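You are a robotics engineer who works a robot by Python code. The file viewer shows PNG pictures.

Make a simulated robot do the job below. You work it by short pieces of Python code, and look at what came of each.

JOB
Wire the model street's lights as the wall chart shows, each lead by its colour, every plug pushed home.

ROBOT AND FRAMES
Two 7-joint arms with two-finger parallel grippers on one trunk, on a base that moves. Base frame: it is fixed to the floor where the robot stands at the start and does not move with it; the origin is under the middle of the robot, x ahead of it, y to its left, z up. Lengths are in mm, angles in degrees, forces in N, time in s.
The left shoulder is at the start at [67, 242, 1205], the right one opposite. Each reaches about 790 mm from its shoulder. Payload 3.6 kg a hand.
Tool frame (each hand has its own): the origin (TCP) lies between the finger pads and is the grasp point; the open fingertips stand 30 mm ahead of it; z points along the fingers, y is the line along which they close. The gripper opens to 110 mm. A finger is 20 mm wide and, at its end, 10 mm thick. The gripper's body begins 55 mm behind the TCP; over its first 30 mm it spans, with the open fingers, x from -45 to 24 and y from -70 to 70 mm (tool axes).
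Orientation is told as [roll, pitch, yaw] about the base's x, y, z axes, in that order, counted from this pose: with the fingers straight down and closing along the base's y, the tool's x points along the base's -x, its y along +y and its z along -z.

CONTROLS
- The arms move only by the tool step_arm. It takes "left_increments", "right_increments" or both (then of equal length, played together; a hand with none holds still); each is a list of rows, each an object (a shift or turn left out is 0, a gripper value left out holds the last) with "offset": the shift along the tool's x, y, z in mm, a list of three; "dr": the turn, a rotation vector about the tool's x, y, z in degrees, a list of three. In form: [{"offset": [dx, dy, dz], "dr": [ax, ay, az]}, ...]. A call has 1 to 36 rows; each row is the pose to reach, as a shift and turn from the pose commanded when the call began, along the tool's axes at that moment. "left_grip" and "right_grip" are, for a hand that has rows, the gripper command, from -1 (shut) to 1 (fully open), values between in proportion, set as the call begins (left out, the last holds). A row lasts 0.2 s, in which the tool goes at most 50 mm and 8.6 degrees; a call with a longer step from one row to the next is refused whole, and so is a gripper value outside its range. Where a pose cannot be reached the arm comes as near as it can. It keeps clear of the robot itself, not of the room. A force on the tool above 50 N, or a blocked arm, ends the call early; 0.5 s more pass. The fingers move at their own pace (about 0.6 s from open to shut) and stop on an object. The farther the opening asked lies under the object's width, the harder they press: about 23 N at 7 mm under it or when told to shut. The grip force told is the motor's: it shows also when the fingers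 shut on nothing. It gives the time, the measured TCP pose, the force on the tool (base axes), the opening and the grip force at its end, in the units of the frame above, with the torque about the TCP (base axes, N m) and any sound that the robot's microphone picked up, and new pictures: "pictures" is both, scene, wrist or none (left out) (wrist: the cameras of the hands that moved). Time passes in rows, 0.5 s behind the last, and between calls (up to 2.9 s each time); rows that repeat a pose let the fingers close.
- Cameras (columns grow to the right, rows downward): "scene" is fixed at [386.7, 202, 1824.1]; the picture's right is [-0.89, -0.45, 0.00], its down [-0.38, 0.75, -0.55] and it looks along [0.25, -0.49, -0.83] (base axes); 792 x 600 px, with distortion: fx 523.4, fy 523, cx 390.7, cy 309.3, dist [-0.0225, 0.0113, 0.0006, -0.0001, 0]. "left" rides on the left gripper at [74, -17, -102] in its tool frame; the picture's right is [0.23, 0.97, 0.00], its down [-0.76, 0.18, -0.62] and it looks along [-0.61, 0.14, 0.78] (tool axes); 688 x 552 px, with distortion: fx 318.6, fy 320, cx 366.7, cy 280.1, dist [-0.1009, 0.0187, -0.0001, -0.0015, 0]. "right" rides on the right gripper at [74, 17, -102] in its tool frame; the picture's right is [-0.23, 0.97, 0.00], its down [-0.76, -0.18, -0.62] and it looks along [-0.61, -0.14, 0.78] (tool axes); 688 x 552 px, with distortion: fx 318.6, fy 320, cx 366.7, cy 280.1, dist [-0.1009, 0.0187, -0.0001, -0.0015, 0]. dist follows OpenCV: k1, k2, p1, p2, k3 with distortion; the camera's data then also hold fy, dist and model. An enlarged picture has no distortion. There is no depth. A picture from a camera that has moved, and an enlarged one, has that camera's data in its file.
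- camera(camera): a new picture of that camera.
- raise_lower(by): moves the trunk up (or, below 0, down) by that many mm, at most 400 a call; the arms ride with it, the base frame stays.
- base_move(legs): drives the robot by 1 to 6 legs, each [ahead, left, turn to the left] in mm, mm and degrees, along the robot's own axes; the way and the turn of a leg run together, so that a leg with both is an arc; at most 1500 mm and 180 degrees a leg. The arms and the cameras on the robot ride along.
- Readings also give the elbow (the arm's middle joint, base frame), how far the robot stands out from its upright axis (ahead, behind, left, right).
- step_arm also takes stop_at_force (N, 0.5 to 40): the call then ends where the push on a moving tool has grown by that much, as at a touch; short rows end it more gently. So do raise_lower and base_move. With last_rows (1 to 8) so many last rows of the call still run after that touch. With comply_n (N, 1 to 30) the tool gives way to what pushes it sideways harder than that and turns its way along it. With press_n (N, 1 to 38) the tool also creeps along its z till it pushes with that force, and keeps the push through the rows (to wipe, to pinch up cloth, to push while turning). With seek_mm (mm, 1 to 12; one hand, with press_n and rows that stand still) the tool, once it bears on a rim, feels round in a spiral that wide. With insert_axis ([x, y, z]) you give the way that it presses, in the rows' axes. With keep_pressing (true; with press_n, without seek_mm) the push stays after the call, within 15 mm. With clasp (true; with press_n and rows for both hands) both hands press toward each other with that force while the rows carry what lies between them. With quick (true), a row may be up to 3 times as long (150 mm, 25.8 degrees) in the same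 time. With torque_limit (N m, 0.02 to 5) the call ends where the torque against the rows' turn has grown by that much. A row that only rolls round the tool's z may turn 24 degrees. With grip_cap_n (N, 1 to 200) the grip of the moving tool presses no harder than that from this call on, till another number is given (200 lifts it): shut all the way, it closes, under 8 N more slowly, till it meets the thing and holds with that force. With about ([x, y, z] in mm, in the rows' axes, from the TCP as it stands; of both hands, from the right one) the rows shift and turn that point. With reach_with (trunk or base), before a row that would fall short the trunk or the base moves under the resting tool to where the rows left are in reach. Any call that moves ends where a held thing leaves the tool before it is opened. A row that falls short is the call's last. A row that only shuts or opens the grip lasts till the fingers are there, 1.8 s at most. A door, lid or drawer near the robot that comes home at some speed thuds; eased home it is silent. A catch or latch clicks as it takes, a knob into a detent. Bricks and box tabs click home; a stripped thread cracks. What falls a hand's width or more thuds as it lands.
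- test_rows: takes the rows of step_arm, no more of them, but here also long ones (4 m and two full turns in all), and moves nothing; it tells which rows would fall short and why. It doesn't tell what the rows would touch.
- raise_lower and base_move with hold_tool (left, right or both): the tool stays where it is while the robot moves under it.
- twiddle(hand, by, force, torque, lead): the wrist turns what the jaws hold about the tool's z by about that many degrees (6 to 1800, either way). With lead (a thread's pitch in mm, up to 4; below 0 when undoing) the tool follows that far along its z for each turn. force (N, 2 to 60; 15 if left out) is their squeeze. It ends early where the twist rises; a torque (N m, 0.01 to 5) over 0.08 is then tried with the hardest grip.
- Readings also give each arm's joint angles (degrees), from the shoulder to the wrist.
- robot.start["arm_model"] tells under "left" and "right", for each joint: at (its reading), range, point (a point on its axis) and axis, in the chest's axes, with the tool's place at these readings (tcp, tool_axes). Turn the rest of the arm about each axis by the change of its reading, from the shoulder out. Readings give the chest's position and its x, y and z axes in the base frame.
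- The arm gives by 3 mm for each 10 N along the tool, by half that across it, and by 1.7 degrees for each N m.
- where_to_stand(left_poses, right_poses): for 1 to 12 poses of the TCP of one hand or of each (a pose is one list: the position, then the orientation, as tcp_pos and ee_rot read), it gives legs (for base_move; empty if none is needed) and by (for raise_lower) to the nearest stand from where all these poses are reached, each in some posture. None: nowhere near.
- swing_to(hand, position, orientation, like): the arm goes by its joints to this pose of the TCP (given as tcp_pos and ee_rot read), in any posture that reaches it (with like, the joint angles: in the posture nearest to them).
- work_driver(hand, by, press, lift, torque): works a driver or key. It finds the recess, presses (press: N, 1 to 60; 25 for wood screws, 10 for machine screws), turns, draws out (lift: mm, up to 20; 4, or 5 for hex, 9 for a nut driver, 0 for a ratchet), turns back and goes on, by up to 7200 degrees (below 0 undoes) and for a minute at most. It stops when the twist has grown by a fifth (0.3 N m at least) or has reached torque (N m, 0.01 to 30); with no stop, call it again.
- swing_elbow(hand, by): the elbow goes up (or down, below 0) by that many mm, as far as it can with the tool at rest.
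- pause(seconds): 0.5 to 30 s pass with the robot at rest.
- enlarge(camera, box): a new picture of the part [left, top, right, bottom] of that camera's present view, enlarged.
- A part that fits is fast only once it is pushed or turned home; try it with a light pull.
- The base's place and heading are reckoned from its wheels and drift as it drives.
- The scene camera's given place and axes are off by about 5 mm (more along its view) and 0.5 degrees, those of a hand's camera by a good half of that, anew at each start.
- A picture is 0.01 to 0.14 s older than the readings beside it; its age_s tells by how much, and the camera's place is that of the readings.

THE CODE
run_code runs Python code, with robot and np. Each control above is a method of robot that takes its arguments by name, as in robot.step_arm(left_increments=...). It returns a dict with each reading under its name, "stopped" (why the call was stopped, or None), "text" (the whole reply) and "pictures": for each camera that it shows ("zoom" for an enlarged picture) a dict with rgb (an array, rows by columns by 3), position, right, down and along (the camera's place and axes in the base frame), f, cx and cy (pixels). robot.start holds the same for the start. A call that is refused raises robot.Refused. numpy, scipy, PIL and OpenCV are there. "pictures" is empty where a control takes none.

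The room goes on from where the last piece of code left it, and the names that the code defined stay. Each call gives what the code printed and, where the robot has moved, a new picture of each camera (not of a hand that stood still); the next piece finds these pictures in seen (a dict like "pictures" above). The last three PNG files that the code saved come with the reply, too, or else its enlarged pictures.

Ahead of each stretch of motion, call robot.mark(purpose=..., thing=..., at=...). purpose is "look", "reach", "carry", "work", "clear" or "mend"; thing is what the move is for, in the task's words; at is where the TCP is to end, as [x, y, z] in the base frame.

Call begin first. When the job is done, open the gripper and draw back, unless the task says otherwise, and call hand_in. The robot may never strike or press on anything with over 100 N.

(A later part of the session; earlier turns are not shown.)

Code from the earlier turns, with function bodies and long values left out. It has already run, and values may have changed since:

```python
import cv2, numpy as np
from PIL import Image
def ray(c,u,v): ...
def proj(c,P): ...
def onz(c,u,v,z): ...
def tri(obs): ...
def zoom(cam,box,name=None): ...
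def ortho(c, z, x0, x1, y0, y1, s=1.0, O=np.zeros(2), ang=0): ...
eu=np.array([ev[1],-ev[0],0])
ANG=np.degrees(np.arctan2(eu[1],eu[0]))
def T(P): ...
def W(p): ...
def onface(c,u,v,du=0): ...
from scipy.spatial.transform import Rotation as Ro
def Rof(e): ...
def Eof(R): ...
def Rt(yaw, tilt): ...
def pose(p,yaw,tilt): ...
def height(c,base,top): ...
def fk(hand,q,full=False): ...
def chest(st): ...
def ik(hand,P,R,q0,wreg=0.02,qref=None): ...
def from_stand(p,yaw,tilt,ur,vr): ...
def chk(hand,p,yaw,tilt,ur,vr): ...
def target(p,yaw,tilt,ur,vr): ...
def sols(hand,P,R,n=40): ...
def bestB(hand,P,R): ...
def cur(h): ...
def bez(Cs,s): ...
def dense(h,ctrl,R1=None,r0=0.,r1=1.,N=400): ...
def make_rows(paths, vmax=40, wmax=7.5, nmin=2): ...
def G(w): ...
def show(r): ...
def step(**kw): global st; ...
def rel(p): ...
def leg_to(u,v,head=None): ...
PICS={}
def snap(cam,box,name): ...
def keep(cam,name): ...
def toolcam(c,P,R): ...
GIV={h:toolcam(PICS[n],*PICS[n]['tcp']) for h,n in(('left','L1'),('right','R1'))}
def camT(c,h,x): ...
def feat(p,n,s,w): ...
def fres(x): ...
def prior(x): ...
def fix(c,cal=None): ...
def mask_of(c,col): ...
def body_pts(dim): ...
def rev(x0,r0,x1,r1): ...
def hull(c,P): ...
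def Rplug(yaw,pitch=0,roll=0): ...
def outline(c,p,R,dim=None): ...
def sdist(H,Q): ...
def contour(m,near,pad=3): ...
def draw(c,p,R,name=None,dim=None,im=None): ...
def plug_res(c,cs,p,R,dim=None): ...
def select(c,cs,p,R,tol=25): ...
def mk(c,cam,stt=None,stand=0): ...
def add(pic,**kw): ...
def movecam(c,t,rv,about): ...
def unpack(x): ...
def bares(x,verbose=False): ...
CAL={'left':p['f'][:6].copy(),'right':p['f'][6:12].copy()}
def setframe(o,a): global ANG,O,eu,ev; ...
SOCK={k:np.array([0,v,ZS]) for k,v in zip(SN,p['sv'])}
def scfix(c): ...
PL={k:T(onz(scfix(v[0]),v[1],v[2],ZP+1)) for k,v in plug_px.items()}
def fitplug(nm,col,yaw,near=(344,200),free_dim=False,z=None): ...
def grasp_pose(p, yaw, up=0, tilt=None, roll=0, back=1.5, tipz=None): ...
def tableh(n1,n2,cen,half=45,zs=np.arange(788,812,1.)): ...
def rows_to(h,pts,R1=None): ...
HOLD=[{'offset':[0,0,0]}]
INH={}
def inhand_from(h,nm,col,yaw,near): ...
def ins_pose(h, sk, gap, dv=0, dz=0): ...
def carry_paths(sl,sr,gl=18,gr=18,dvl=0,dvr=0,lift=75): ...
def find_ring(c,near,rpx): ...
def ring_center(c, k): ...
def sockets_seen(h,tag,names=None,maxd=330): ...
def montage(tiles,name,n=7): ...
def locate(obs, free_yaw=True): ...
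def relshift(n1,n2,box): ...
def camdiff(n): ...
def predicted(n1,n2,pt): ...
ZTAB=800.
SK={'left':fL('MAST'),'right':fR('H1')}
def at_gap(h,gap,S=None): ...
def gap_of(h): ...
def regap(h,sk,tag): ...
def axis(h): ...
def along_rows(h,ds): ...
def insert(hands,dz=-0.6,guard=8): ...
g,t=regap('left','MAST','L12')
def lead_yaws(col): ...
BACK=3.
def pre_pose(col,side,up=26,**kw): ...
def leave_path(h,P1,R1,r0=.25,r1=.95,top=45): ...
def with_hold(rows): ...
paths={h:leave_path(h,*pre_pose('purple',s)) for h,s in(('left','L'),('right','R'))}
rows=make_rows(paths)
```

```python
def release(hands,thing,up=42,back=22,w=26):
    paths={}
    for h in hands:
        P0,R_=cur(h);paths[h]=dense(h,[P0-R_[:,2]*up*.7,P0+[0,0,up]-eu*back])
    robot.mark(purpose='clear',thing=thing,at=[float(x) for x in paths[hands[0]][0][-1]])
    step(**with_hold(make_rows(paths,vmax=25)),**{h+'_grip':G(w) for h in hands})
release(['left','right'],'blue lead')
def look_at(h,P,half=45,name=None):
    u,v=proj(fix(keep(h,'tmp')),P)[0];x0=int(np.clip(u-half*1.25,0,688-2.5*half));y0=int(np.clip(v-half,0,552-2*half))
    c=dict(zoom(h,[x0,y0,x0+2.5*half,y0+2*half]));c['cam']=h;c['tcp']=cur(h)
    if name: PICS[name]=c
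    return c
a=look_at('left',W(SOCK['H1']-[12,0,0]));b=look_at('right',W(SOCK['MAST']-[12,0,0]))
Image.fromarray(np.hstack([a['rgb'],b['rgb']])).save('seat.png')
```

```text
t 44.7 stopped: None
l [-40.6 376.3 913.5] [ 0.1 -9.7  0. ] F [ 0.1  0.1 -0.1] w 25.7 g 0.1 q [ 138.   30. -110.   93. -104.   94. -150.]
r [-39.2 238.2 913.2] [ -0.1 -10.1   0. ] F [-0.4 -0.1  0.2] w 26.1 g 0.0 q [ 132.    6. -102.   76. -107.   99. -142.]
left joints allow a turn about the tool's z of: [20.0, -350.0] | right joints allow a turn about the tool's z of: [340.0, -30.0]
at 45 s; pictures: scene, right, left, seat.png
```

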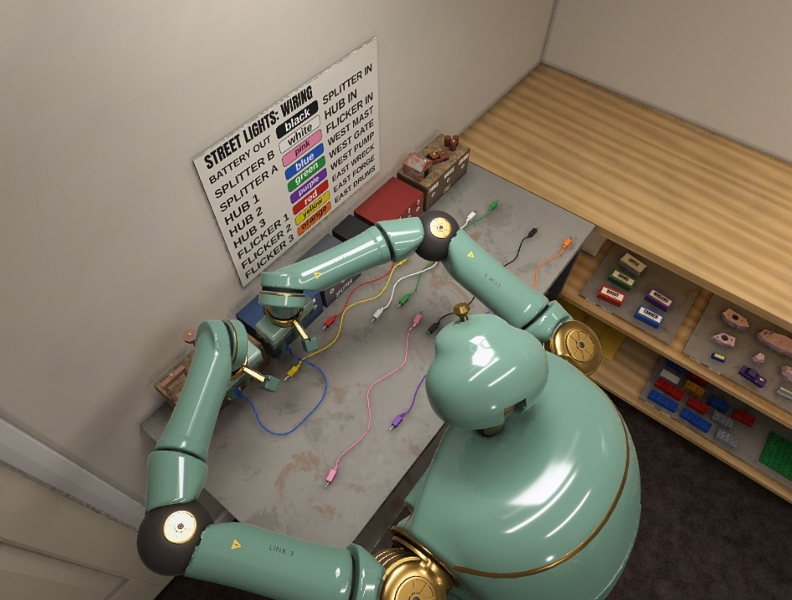

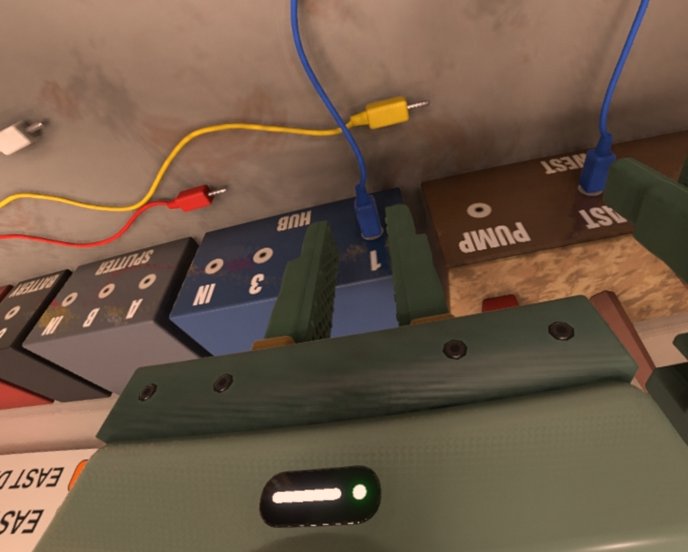

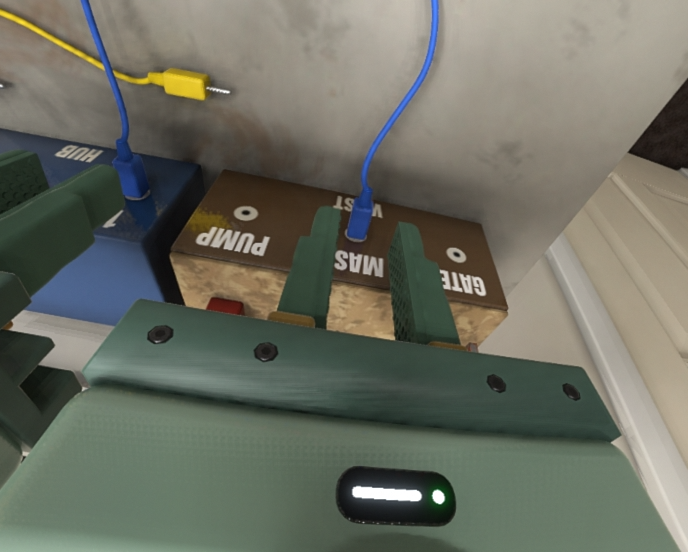

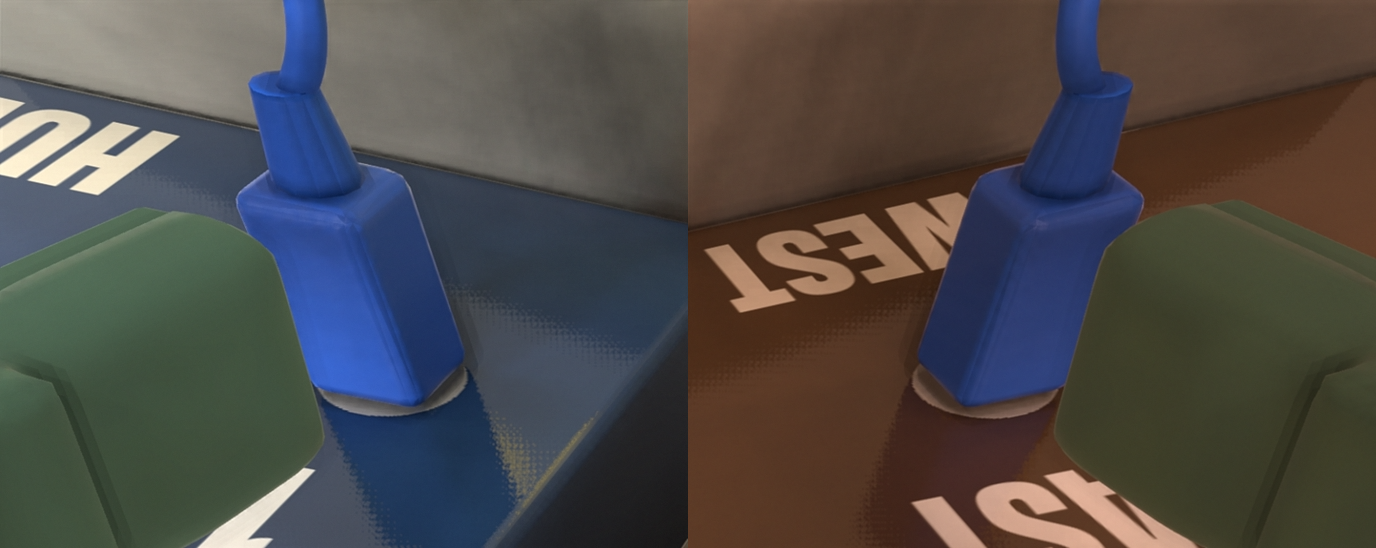

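```python
def reach_path(h,P1,R1,r0=.1,r1=.9,top=40,rise=15):
    P0,R0_=cur(h);d=P1-P0;d[2]=0
    return dense(h,[P0-eu*50+[0,0,rise],P1+[0,0,top+20]-0.2*d,P1-R1[:,2]*top,P1],R1,r0,r1)
def go_pre(col,hands=(('left','L'),('right','R')),**kw):
    paths={h:reach_path(h,*pre_pose(col,s),**kw) for h,s in hands};rows=make_rows(paths)
    t=robot.test_rows(**rows)['text'];print(len(list(rows.values())[0]),t)
    if 'every row is in reach' not in t: return False
    robot.mark(purpose='reach',thing=col+' lead',at=[float(x) for x in paths[hands[0][0]][0][-1]])
    step(**rows,**{h+'_grip':G(26) for h,_ in hands});return True
PBOX={'left':[280,140,460,290],'right':[270,140,450,290]}
def see_plug(h,col,nm,yaw):
    c=dict(zoom(h,PBOX[h]));c['cam']=h;c['tcp']=cur(h);PICS[nm]=c
    return fitplug(nm,col,yaw,near=(330 if h=='left' else 350,280))
if go_pre('purple'):
    gl=see_plug('left','purple','lp',90);gr=see_plug('right','purple','rp',-90)
    Image.fromarray(np.hstack([gl[2],gr[2]])).save('fit.png')
```

```text
16 every row is in reach
t 49.0 stopped: None
l [-303.6  198.2  859.5] [ 0.1 -9.9 89.2] F [-0.3  0.5 -0.2] w 25.7 g 0.1 q [ 128.   -1.  -94.  116. -105.  106.  -10.]
r [-305.6 -181.4  859.4] [ -0.3  -9.7 -90.3] F [ 0.1  0.  -0.1] w 26.1 g 0.1 q [ 141.  100. -106.  144. -143.  141. -101.]
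left joints allow a turn about the tool's z of: [160.0, -210.0] | right joints allow a turn about the tool's z of: [280.0, -70.0]
lp [-302.6  210.4  806. ] 90.3 [24.  11.4 12. ]
rp [-305.  -190.9  806. ] -90.8 [24.  11.2 12. ]
at 49 s; pictures: scene, right, left, fit.png
```

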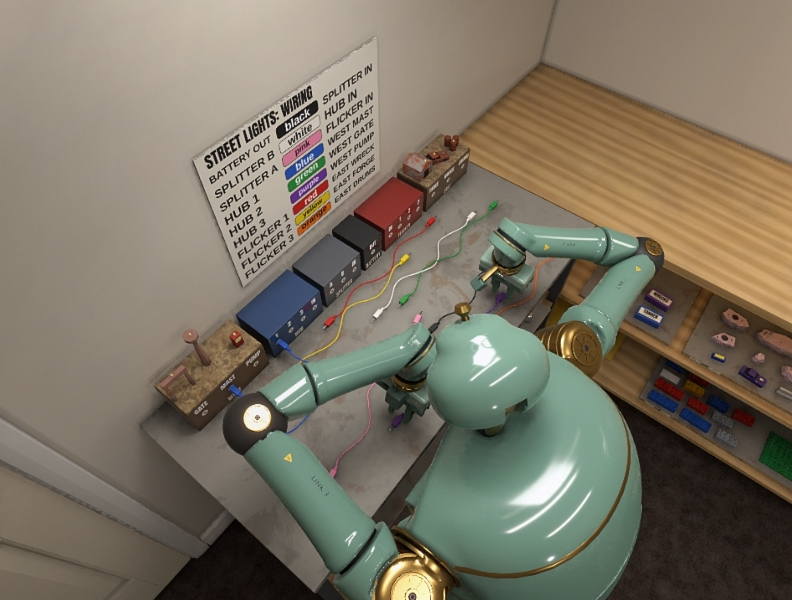

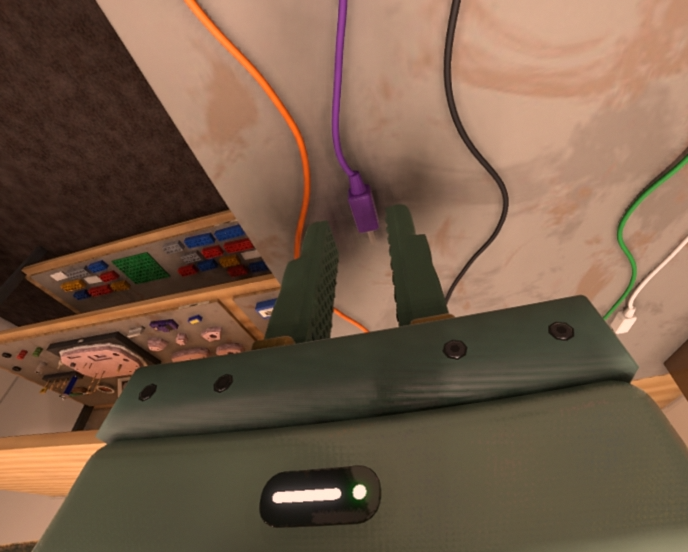

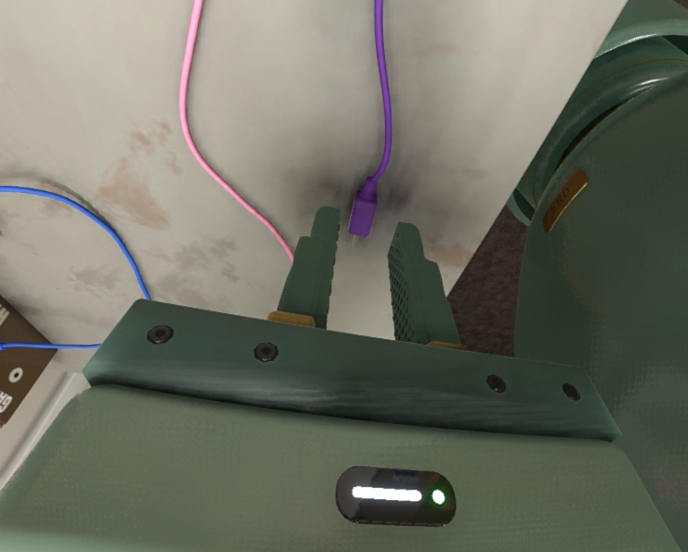

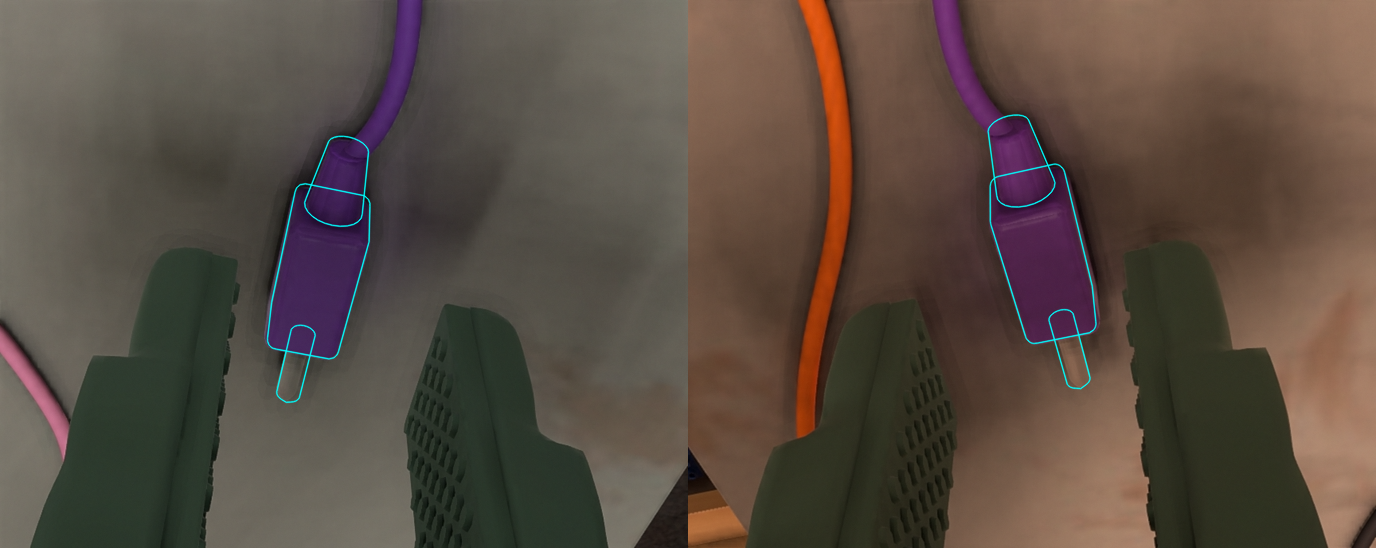

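```python
def down_rows(gs,tilts=None,rolls=None):
    paths={}
    for h,g in gs.items():
        P1,R1=grasp_pose(g[0],g[1],back=BACK,tipz=ZTAB+3.2,tilt=(tilts or {}).get(h),roll=(rolls or {}).get(h,0))
        paths[h]=dense(h,[P1-R1[:,2]*14,P1],R1,0,.7)
    return make_rows(paths,vmax=9,wmax=3),paths
for t in(10,7,4):
    rows,paths=down_rows({'left':gl,'right':gr},{'right':t});print(t,len(rows['left_increments']),robot.test_rows(**rows)['text'])
c=fix(PICS['rp']);print([T(onz(c,*uv,801.5)) for uv in[(152,200),(135,290),(120,400)]])
```

```text
10 5 right hand would fall short: row 2, 3, 4, 5 (row 2: joint 4 at its end (1 is at the shoulder); short by 7.0 mm and 0.0 degrees; the last pose is in reach with the trunk moved by 50.0 mm; with reach_with the robot looks for a place from which the rows are in reach)
7 5 every row is in reach
4 5 every row is in reach
[array([-332.5, -176.6,  801.5]), array([-341.1, -191.2,  801.5]), array([-352.4, -212.5,  801.5])]
at 49 s; pictures: scene
```

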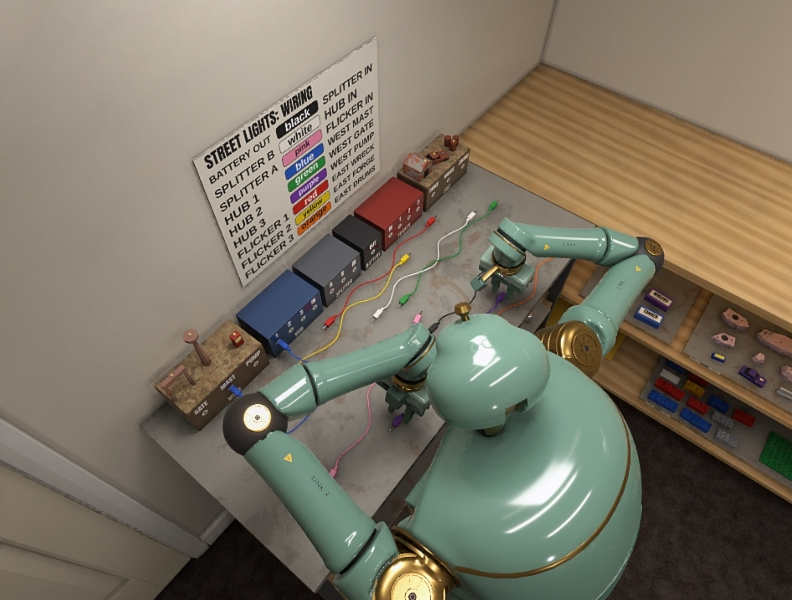

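```python
IBOX={'left':[290,170,450,300],'right':[280,170,440,300]}
def grab(col,gs,tilts=None,rolls=None,close=True):
    rows,paths=down_rows(gs,tilts,rolls)
    h0=list(gs)[0];robot.mark(purpose='reach',thing=col+' lead',at=[float(x) for x in paths[h0][0][-1]])
    step(**rows)
    ims=[]
    for h,g in gs.items():
        c=dict(zoom(h,IBOX[h]));c['cam']=h;c['tcp']=cur(h);PICS[h[0]+'g']=c
        g2=FIT(h[0]+'g',col,g[1]-ANG,near=(330 if h=='left' else 360,280));P,R=cur(h)
        # average of the reading now and of the commanded way from the reading before
        q=R.T@(g2[0]-P);ax=R.T@Rplug(g2[1])[:,0];INH[h]=(np.array([q[0],0,q[2]]),np.degrees(np.arctan2(ax[2],-ax[0])))
        print(h,'plug in tool',q,round(INH[h][1],1),'commanded z',paths[h][0][-1][2].round(1));ims.append(g2[2])
    Image.fromarray(np.hstack(ims)).save('fit.png')
    if close: shut(list(gs))
def shut(hands):
    step(**{h+'_increments':HOLD for h in hands},**{h+'_grip':-1 for h in hands})
    ims=[]
    for h in hands:
        c=dict(zoom(h,IBOX[h]));c['cam']=h;c['tcp']=cur(h);PICS[h[0]+'h']=c;q,t=INH[h]
        tc=camT(c,h,CAL[h]);ims.append(draw(tc,q,Ro.from_euler('y',t,degrees=True).as_matrix()@np.diag([-1,1,-1.])))
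    Image.fromarray(np.hstack(ims)).save('held.png')
FIT=fitplug
grab('purple',{'left':gl,'right':gr},{'right':5})
```

```text
t 50.3 stopped: None
l [-301.7  201.7  833.8] [ 0.3 -9.9 90.1] F [0.4 0.1 0.4] w 25.7 g 0.1 q [ 126.   -1.  -97.  117. -107.  104.   -8.]
r [-305.7 -184.1  830.3] [  0.2  -5.1 -90.9] F [0.8 0.4 0.4] w 26.1 g 0.1 q [ 141.  105. -111.  142. -140.  131.  -98.]
left joints allow a turn about the tool's z of: [90.0, -210.0] | right joints allow a turn about the tool's z of: [280.0, -80.0]
lg [-302.7  210.   806. ] 90.2 [24. 11. 12.]
left plug in tool [-3.4  0.8 28.8] 9.9 commanded z 832.7
rg [-304.9 -187.9  806. ] -90.4 [24.  10.7 12. ]
right plug in tool [-1.6  0.8 24.5] 5.1 commanded z 833.1
t 51.3 stopped: None
l [-302.2  201.6  834.1] [  0.4 -10.   90.5] F [0.1 0.2 0.6] w 11.1 g 23.6 q [ 126.   -1.  -97.  117. -107.  104.   -7.]
r [-305.9 -185.9  831.9] [  0.2  -5.1 -90.9] F [ 0.   0.4 -0.9] w 11.1 g 23.1 q [ 140.  105. -111.  142. -140.  131.  -98.]
left joints allow a turn about the tool's z of: [90.0, -210.0] | right joints allow a turn about the tool's z of: [280.0, -80.0]
at 51 s; pictures: scene, right, left, fit.png, held.png
```

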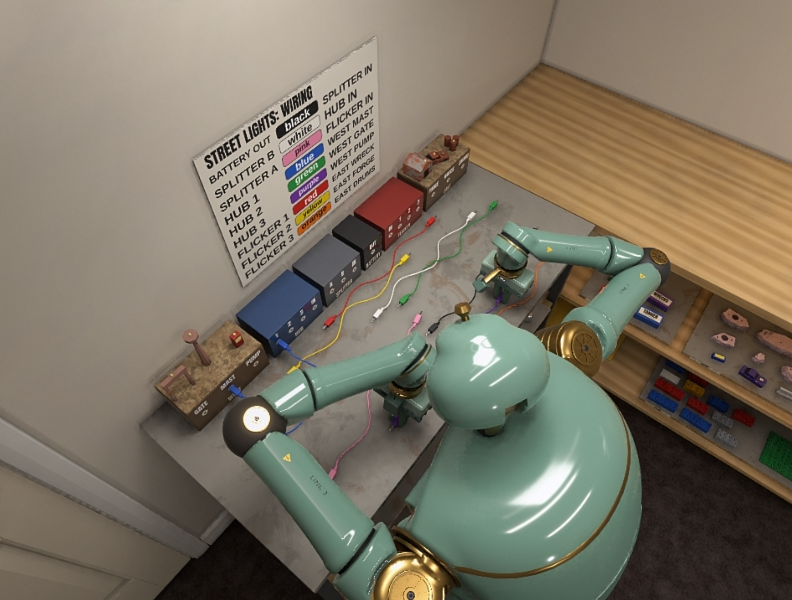

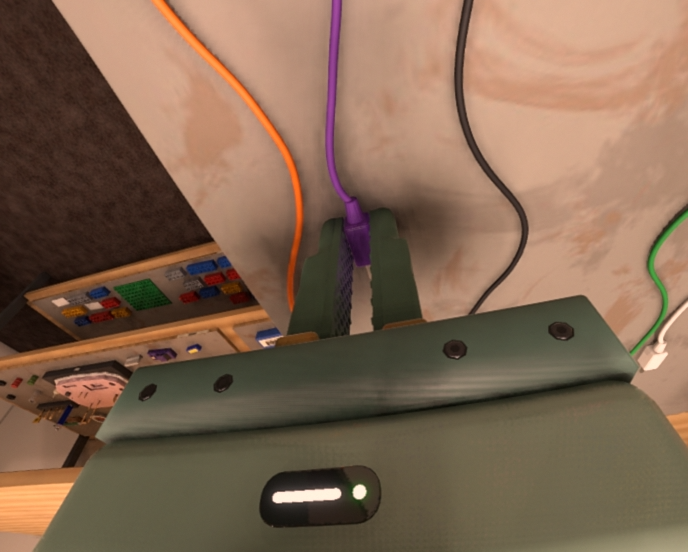

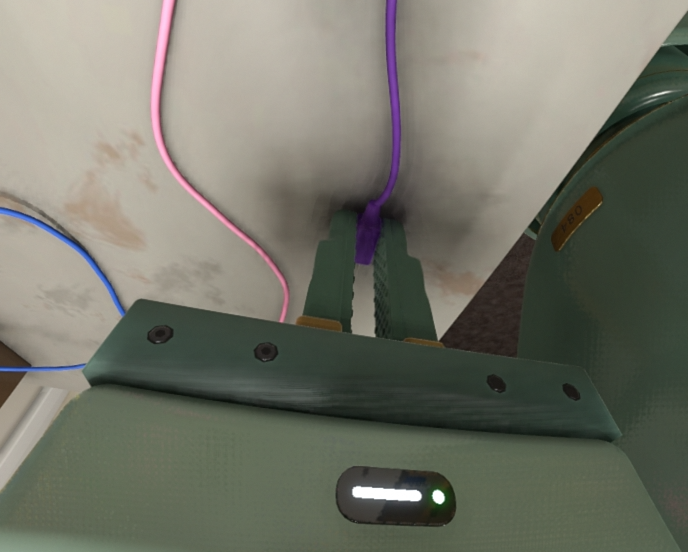

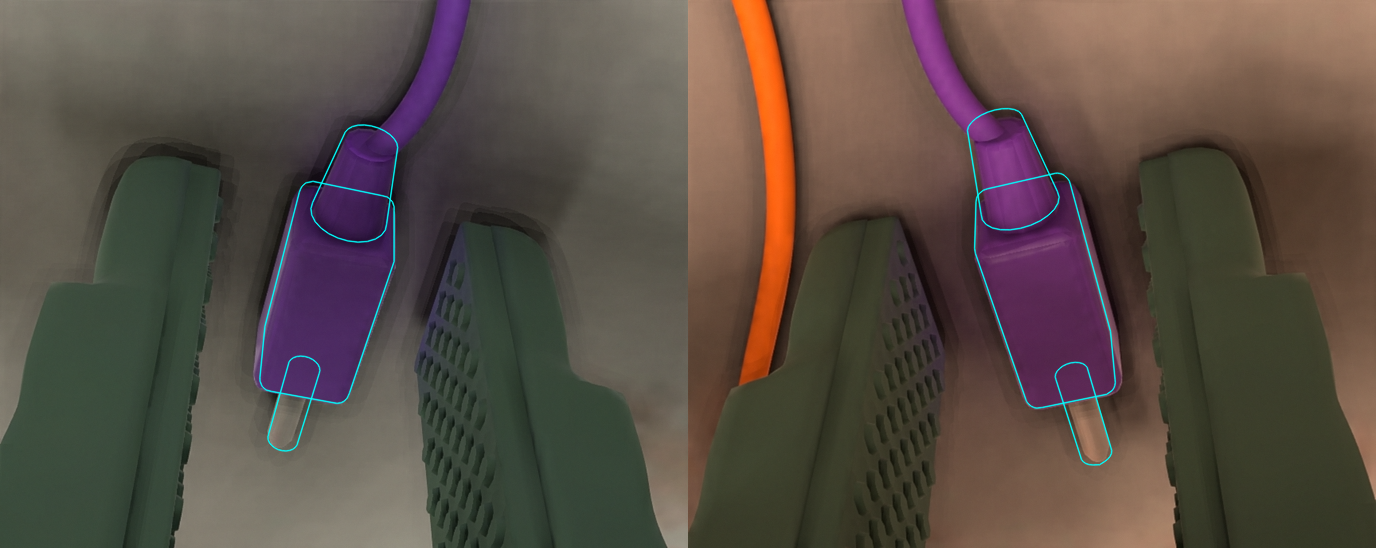

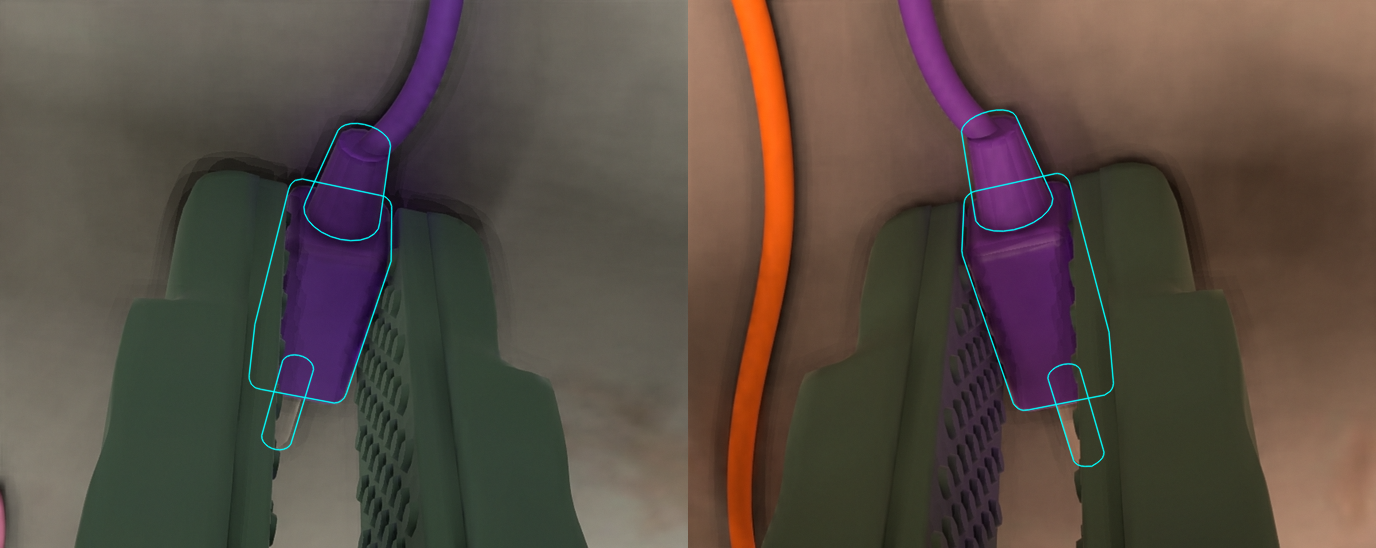

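```python
def slide(h,dz):
    q,t=INH[h];c=GIV[h]['position']+CAL[h][:3];d=q-c;d[1]=0;INH[h]=(q+d/d[2]*dz,t)
slide('left',-0.3);slide('right',1.5);print(INH)
def carry(col,sl,sr,**kw):
    paths=carry_paths(sl,sr,**kw);rows=make_rows(paths,vmax=38,wmax=7.5)
    t=robot.test_rows(**rows)['text'];print(len(rows['left_increments']),t)
    if 'every row is in reach' not in t: return False
    robot.mark(purpose='carry',thing=col+' lead',at=[float(x) for x in paths['left'][0][-1]])
    step(**rows);return True
def Rin(t): return Ro.from_euler('y',t,degrees=True).as_matrix()@np.diag([-1,1,-1.])
FRAME={}
def measure(h,sk):
    o,t=sockets_seen(h,'tmp');f,x,_=locate(o);SK[h]=f(sk);FRAME[h]=f;g=gap_of(h);print('  gap',h,sk,g);return g,t
def edge_score(c,p,R,parts=(0,1)):
    if '_grad' not in c:
        im=cv2.GaussianBlur(np.log(c['rgb'].astype(np.float32)+12),(0,0),1.3)
        c['_grad']=(cv2.Sobel(im,cv2.CV_32F,1,0)/8,cv2.Sobel(im,cv2.CV_32F,0,1)/8)
    gx,gy=c['_grad'];Hs=outline(c,p,R);tot=0;n=0
    for i in parts:
        H=Hs[i];E=np.roll(H,-1,0)-H;L=np.linalg.norm(E,axis=1);cum=np.r_[0,np.cumsum(L)];s=np.arange(0,cum[-1],3.)
        j=np.searchsorted(cum,s,'right')-1;Q=H[j]+E[j]*((s-cum[j])/L[j])[:,None];N=np.c_[E[j,1],-E[j,0]]/L[j,None]
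        if i!=1: ok=sdist(Hs[1],Q)>1;Q,N=Q[ok],N[ok]
        a=cv2.remap(gx,Q[None,:,0].astype(np.float32),Q[None,:,1].astype(np.float32),cv2.INTER_LINEAR)[0];b=cv2.remap(gy,Q[None,:,0].astype(np.float32),Q[None,:,1].astype(np.float32),cv2.INTER_LINEAR)[0]
        tot+=np.sqrt(np.linalg.norm(a*N[:,:1]+b*N[:,1:],axis=1)).sum();n+=len(Q)
    return tot/n
def cross(h,sk):
    # the other hand's camera looks at this hand's plug; both are placed by the sockets
    o='right' if h=='left' else 'left';P,R=cur(h);q,t=INH[h];sh=FRAME[o](sk)-FRAME[h](sk)
    c=fix(look_at(o,P+R@(q+Rin(t)@[-12,0,0])+sh,half=46));cc=GIV[h]['position']+CAL[h][:3];d=q-cc;d[1]=0;d/=d[2]
    zs=np.arange(-4,4.01,.25);s=[edge_score(c,P+R@(q+d*z)+sh,R@Rin(t),(1,)) for z in zs];z=zs[int(np.argmax(s))]
    print('  cross',h,z,round(max(s)/np.median(s),2));return z,draw(c,P+R@(q+d*z)+sh,R@Rin(t))
if carry('purple','PUMP','H3',lift=95):
    measure('left','PUMP');measure('right','H3')
    a=cross('left','PUMP');b=cross('right','H3');Image.fromarray(np.hstack([a[1],b[1]])).save('cross.png')
```

```text
{'left': (array([-3.2,  0. , 28.5]), np.float64(9.900374539457445)), 'right': (array([-2.4,  0. , 26. ]), np.float64(5.1016187085897124))}
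16 every row is in reach
t 55.7 stopped: None
l [-53.  307.4 874.4] [  0.2 -10.3   0.2] F [-0.5 -0.1 -0.2] w 11.1 g 22.9 q [ 133.   21. -109.   94. -106.   89. -137.]
r [-49.7 162.  870.2] [ 0.1 -5.1  0. ] F [0.4 0.7 0.1] w 11.1 g 23.2 q [ 125.   19. -100.   87. -111.  100. -144.]
left joints allow a turn about the tool's z of: [30.0, -340.0] | right joints allow a turn about the tool's z of: [340.0, -30.0]
  seen ['GATE', 'H2', 'H3'] shift [1.21, 0.08, 0.49, 0.05, 0.16] +- [0.22, 0.32, 0.18, 0.16, 0.12] rms mm 0.04 ring r [7.  7.1 7. ]
  gap left PUMP [18.5  1.1  1.5]
  seen ['PUMP', 'H2', 'SA', 'SB', 'SIN', 'BAT'] shift [-0.0, -0.48, 0.12, 0.09, -0.01] +- [0.09, 0.11, 0.09, 0.05, 0.04] rms mm 0.04 ring r [7.1 7.1 7.  7.  7.  7. ]
  gap right H3 [17.4  0.6 -0.6]
  cross left -1.25 1.64
  cross right -0.5 1.44
at 56 s; pictures: scene, right, left, cross.png
```

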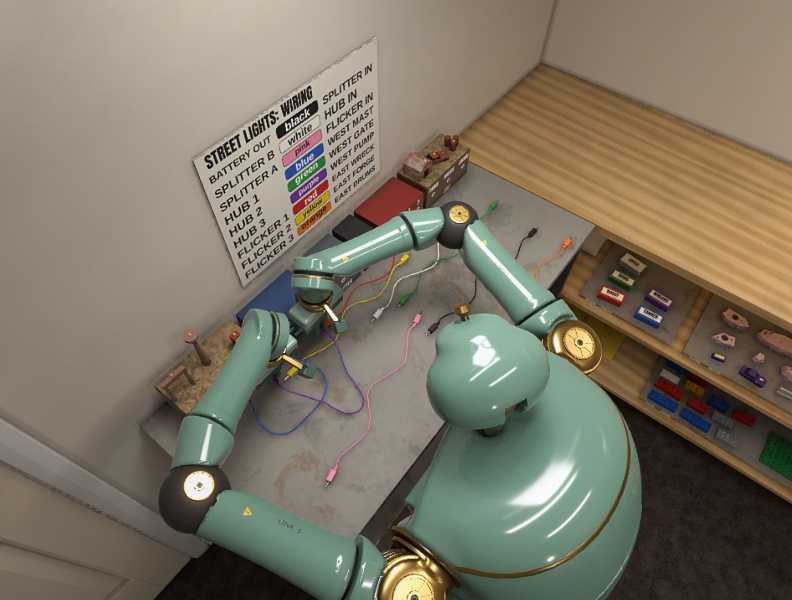

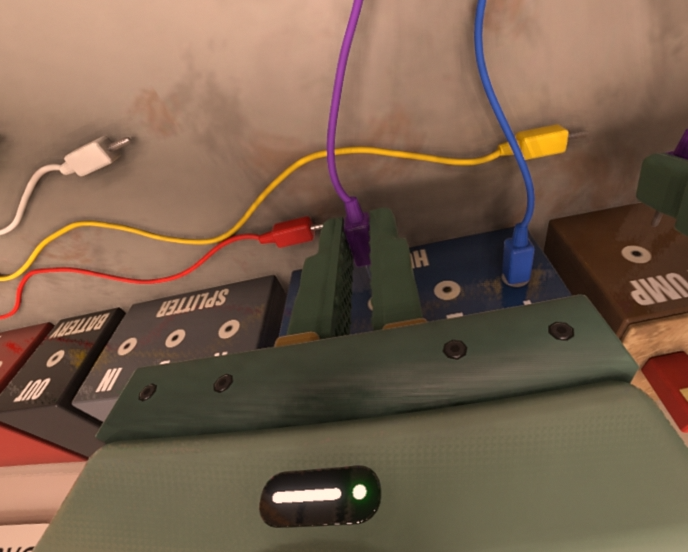

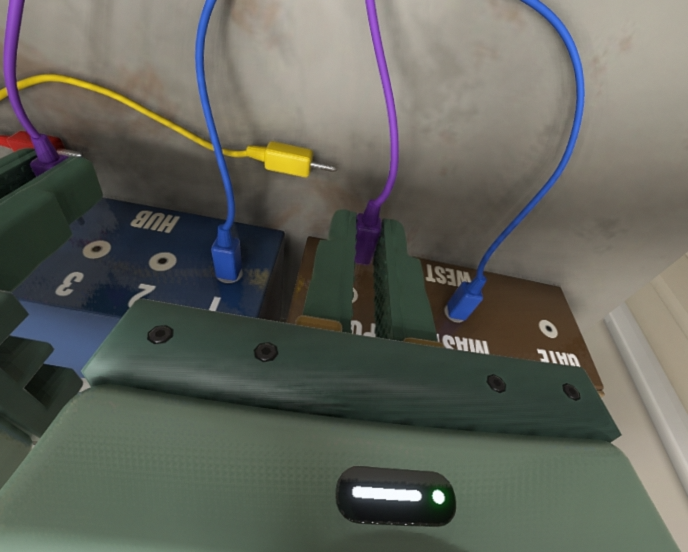

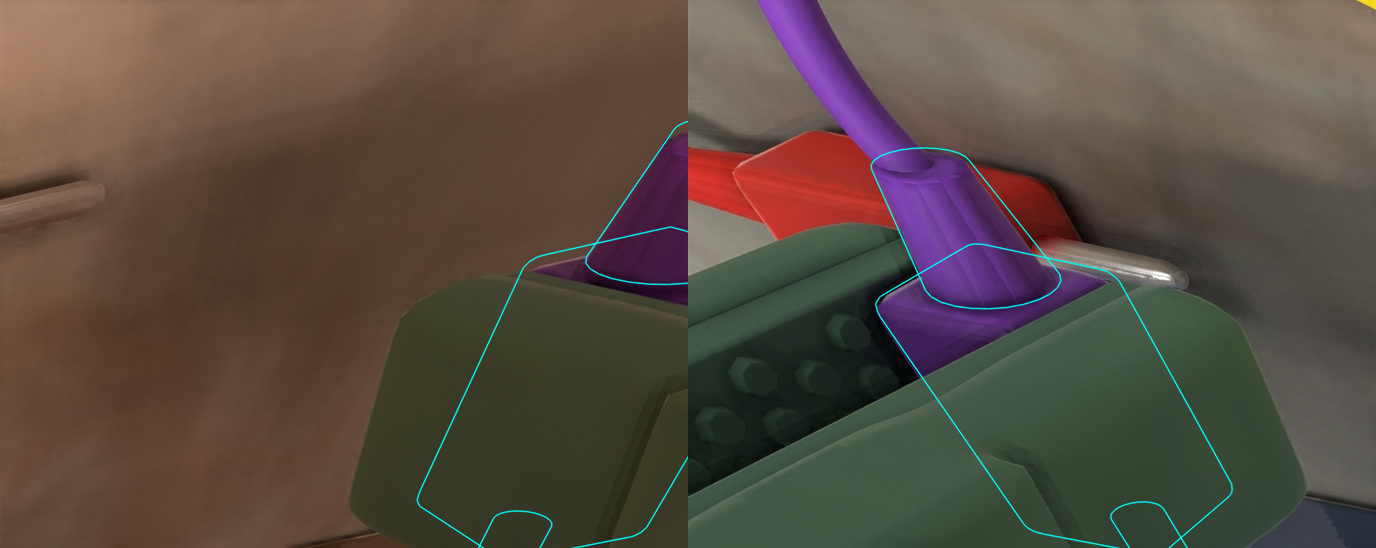

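```python
slide('left',-0.8);slide('right',-0.4)
def insert(hands,guard=9):
    G0={h:gap_of(h)[0] for h in hands};g0=max(G0.values())
    gaps=[g for g in np.arange(g0-4,4.5,-5)]+[2.5,.5,-1.5,-4,-7,-10,-12.5]
    kw={h+'_increments':rows_to(h,[at_gap(h,min(g,G0[h]))[0] for g in gaps],at_gap(h,0)[1]) for h in hands}
    step(**kw,stop_at_force=guard)
def press(hands,n=16,rows=6):
    a=np.mean([axis(h) for h in hands],0)
    step(**{h+'_increments':HOLD*rows for h in hands},press_n=n,insert_axis=[float(x) for x in a])
def plug_in(col,tg):
    hands=list(tg)
    robot.mark(purpose='work',thing=col+' plug into '+' and '.join(NAME[s] for s in tg.values()),at=[float(x) for x in at_gap(hands[0],-14)[0]])
    insert(hands)
    gs={h:measure(h,tg[h])[0] for h in hands}
    if all(g[0]<-5 for g in gs.values()):
        press(hands);gs={h:measure(h,tg[h])[0] for h in hands}
    seatpic(hands);return gs
def seatpic(hands):
    Image.fromarray(np.hstack([zoom(h,{'left':[290,185,450,315],'right':[280,185,440,315]}[h])['rgb'] for h in hands])).save('seat.png')
NAME={'GATE':'WEST GATE','MAST':'WEST MAST','PUMP':'WEST PUMP','H1':'HUB 1','H2':'HUB 2','H3':'HUB 3','HIN':'HUB IN','SA':'SPLITTER A','SB':'SPLITTER B','SIN':'SPLITTER IN','BAT':'BATTERY OUT','FIN':'FLICKER IN','F1':'FLICKER 1','F2':'FLICKER 2','F3':'FLICKER 3','FORGE':'EAST FORGE','WRECK':'EAST WRECK','DRUMS':'EAST DRUMS'}
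plug_in('purple',{'left':'PUMP','right':'H3'})
```

```text
t 58.6 stopped: stopped in row 10 (left hand): the force on the tool changed by as much as was asked; the commanded pose now lies on the row's line, as far along as the tool got
l [-23.3 306.  871.7] [-0.2 -9.6 -0.1] F [-3.2  2.4  1.4] w 11.1 g 22.9 q [ 131.   18. -109.   85. -104.   90. -144.]
r [-21.1 162.5 869.6] [-0.2 -5.1  0. ] F [-3.2  1.8  0.8] w 11.1 g 22.9 q [ 125.   16. -102.   78. -110.  100. -150.]
left joints allow a turn about the tool's z of: [20.0, -340.0] | right joints allow a turn about the tool's z of: [340.0, -20.0] | stopped in row 10 (left hand): the force on the tool changed by as much as was asked; the commanded pose now lies on the row's line, as far along as the tool got
  seen ['GATE', 'H2'] shift [1.6, -0.82, -0.58, 0.01, -0.0] +- [0.18, 0.41, 0.18, 0.19, 0.19] rms mm 0.0 ring r [7. 7.]
  gap left PUMP [-9.9  0.2  0.3]
  seen ['H2', 'SA', 'SB', 'SIN', 'BAT'] shift [1.56, -0.11, 0.2, -0.03, -0.01] +- [0.13, 0.13, 0.14, 0.07, 0.08] rms mm 0.03 ring r [7.  7.  7.  7.  6.9]
  gap right H3 [-9.3  0.6 -0.9]
t 60.3 stopped: None
l [-19.9 305.5 871.6] [-0.2 -9.2 -0.1] F [-9.5  3.7  1. ] w 11.1 g 23.1 q [ 131.   18. -110.   83. -104.   90. -146.]
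r [-16.4 161.  870.6] [-0.3 -4.7  0.1] F [-8.3  1.4 -1.8] w 11.1 g 23.0 q [ 125.   15. -102.   76. -110.  101. -152.]
left joints allow a turn about the tool's z of: [20.0, -340.0] | right joints allow a turn about the tool's z of: [340.0, -20.0] | heard: snap, snap
  seen ['GATE', 'H2'] shift [0.02, -1.36, -0.87, 0.01, -0.0] +- [0.18, 0.41, 0.18, 0.19, 0.19] rms mm 0.0 ring r [7.  7.2]
  gap left PUMP [-14.7   0.3   0.2]
  seen ['H2', 'SA', 'SB', 'SIN', 'BAT'] shift [1.4, -1.52, 0.92, 0.09, 0.0] +- [0.12, 0.13, 0.14, 0.07, 0.08] rms mm 0.03 ring r [7.  7.  6.9 6.9 6.9]
  gap right H3 [-14.2   0.5  -0.9]
at 60 s; pictures: scene, right, left, seat.png
```

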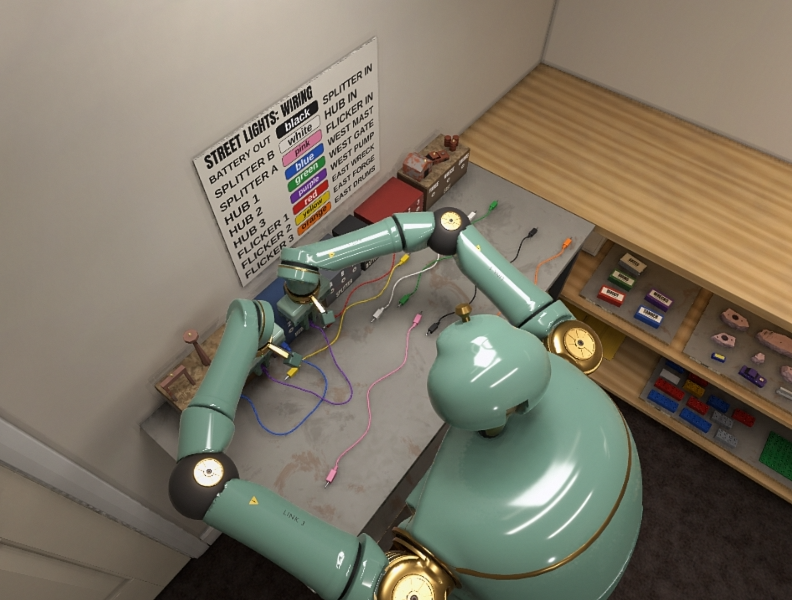

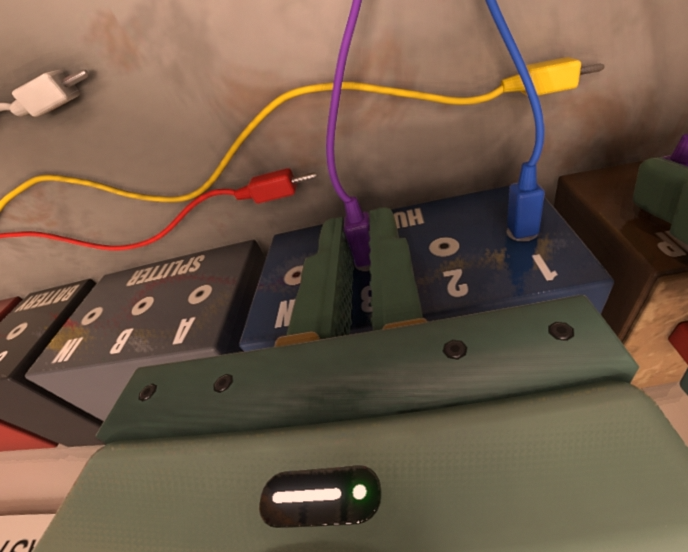

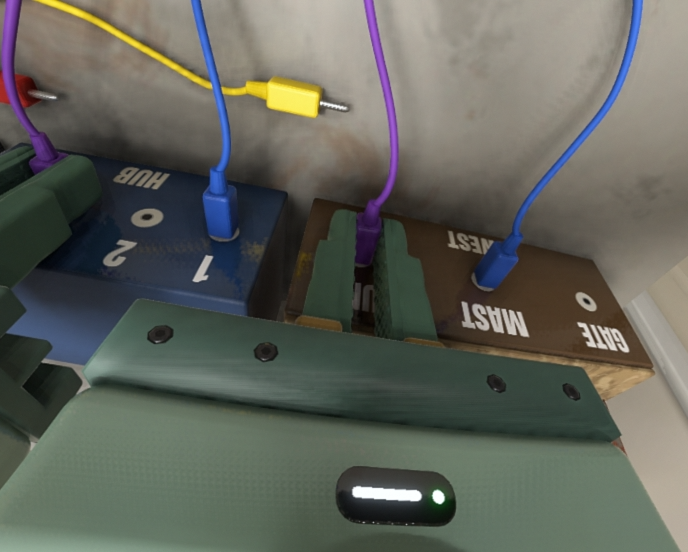

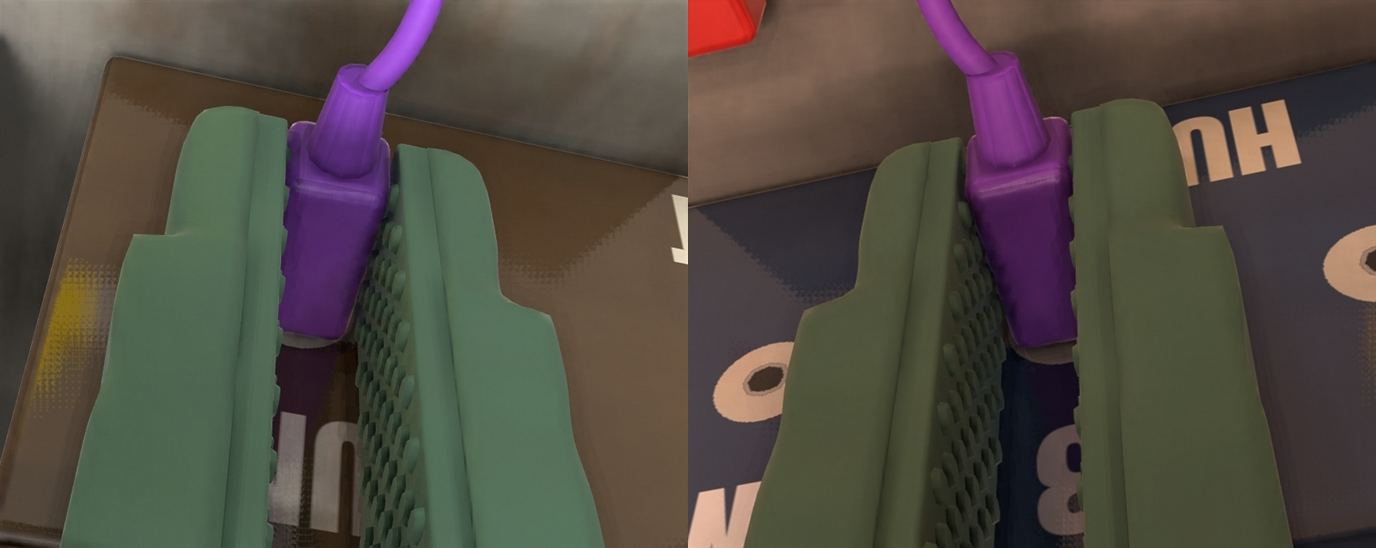

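```python
press(['right'],rows=3)
measure('right','H3')
def pull(tg,pre=None):
    # take the push off, then pull until about 3 N
    hands=list(tg);pre=pre or {h:4.2 for h in hands}
    step(**{h+'_increments':along_rows(h,[-pre[h]*.5,-pre[h]]+[-pre[h]-.6*i for i in range(1,6)]) for h in hands},stop_at_force=3.5)
    return {h:measure(h,tg[h])[0] for h in hands}
pull({'left':'PUMP','right':'H3'},{'left':3.8,'right':4.4});seatpic(['left','right'])
```

```text
t 61.2 stopped: None
l [-19.9 305.5 871.6] [-0.2 -9.3 -0.1] F [-6.4  4.4 -0.1] w 11.1 g 22.9 q [ 131.   18. -110.   82. -104.   90. -146.]
r [-16.  162.4 869.6] [-0.4 -4.4  0. ] F [-15.2  -1.1   0. ] w 11.1 g 23.1 q [ 125.   15. -102.   75. -110.  101. -153.]
right joints allow a turn about the tool's z of: [340.0, -20.0]
  seen ['H2', 'SA', 'SB', 'SIN'] shift [0.42, -0.21, -0.06, 0.11, 0.0] +- [0.14, 0.14, 0.17, 0.11, 0.12] rms mm 0.01 ring r [7.1 7.  7.  7. ]
  gap right H3 [-15.4   0.5  -1.1]
t 62.9 stopped: stopped in row 6 (left hand): the force on the tool changed by as much as was asked; the commanded pose now lies on the row's line, as far along as the tool got
l [-20.1 305.6 871.3] [  0. -10.   0.] F [-0.5  1.4 -1.1] w 11.1 g 22.9 q [ 131.   18. -110.   84. -104.   90. -144.]
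r [-16.4 162.2 869.3] [-0.2 -5.   0.2] F [ 0.2  1.7 -1.1] w 11.1 g 22.9 q [ 125.   16. -102.   76. -110.  100. -152.]
left joints allow a turn about the tool's z of: [20.0, -340.0] | right joints allow a turn about the tool's z of: [340.0, -20.0] | stopped in row 6 (left hand): the force on the tool changed by as much as was asked; the commanded pose now lies on the row's line, as far along as the tool got
  seen ['GATE', 'H2'] shift [0.01, -0.73, -0.58, -0.03, 0.0] +- [0.18, 0.41, 0.19, 0.19, 0.19] rms mm 0.0 ring r [7.1 7.1]
  gap left PUMP [-14.9  -0.1   0.1]
  seen ['H2', 'SA', 'SB', 'SIN'] shift [0.32, -0.28, -0.14, 0.08, -0.0] +- [0.14, 0.13, 0.17, 0.11, 0.12] rms mm 0.01 ring r [7.1 7.  7.  7. ]
  gap right H3 [-15.4   0.5  -1. ]
at 63 s; pictures: scene, seat.png
```

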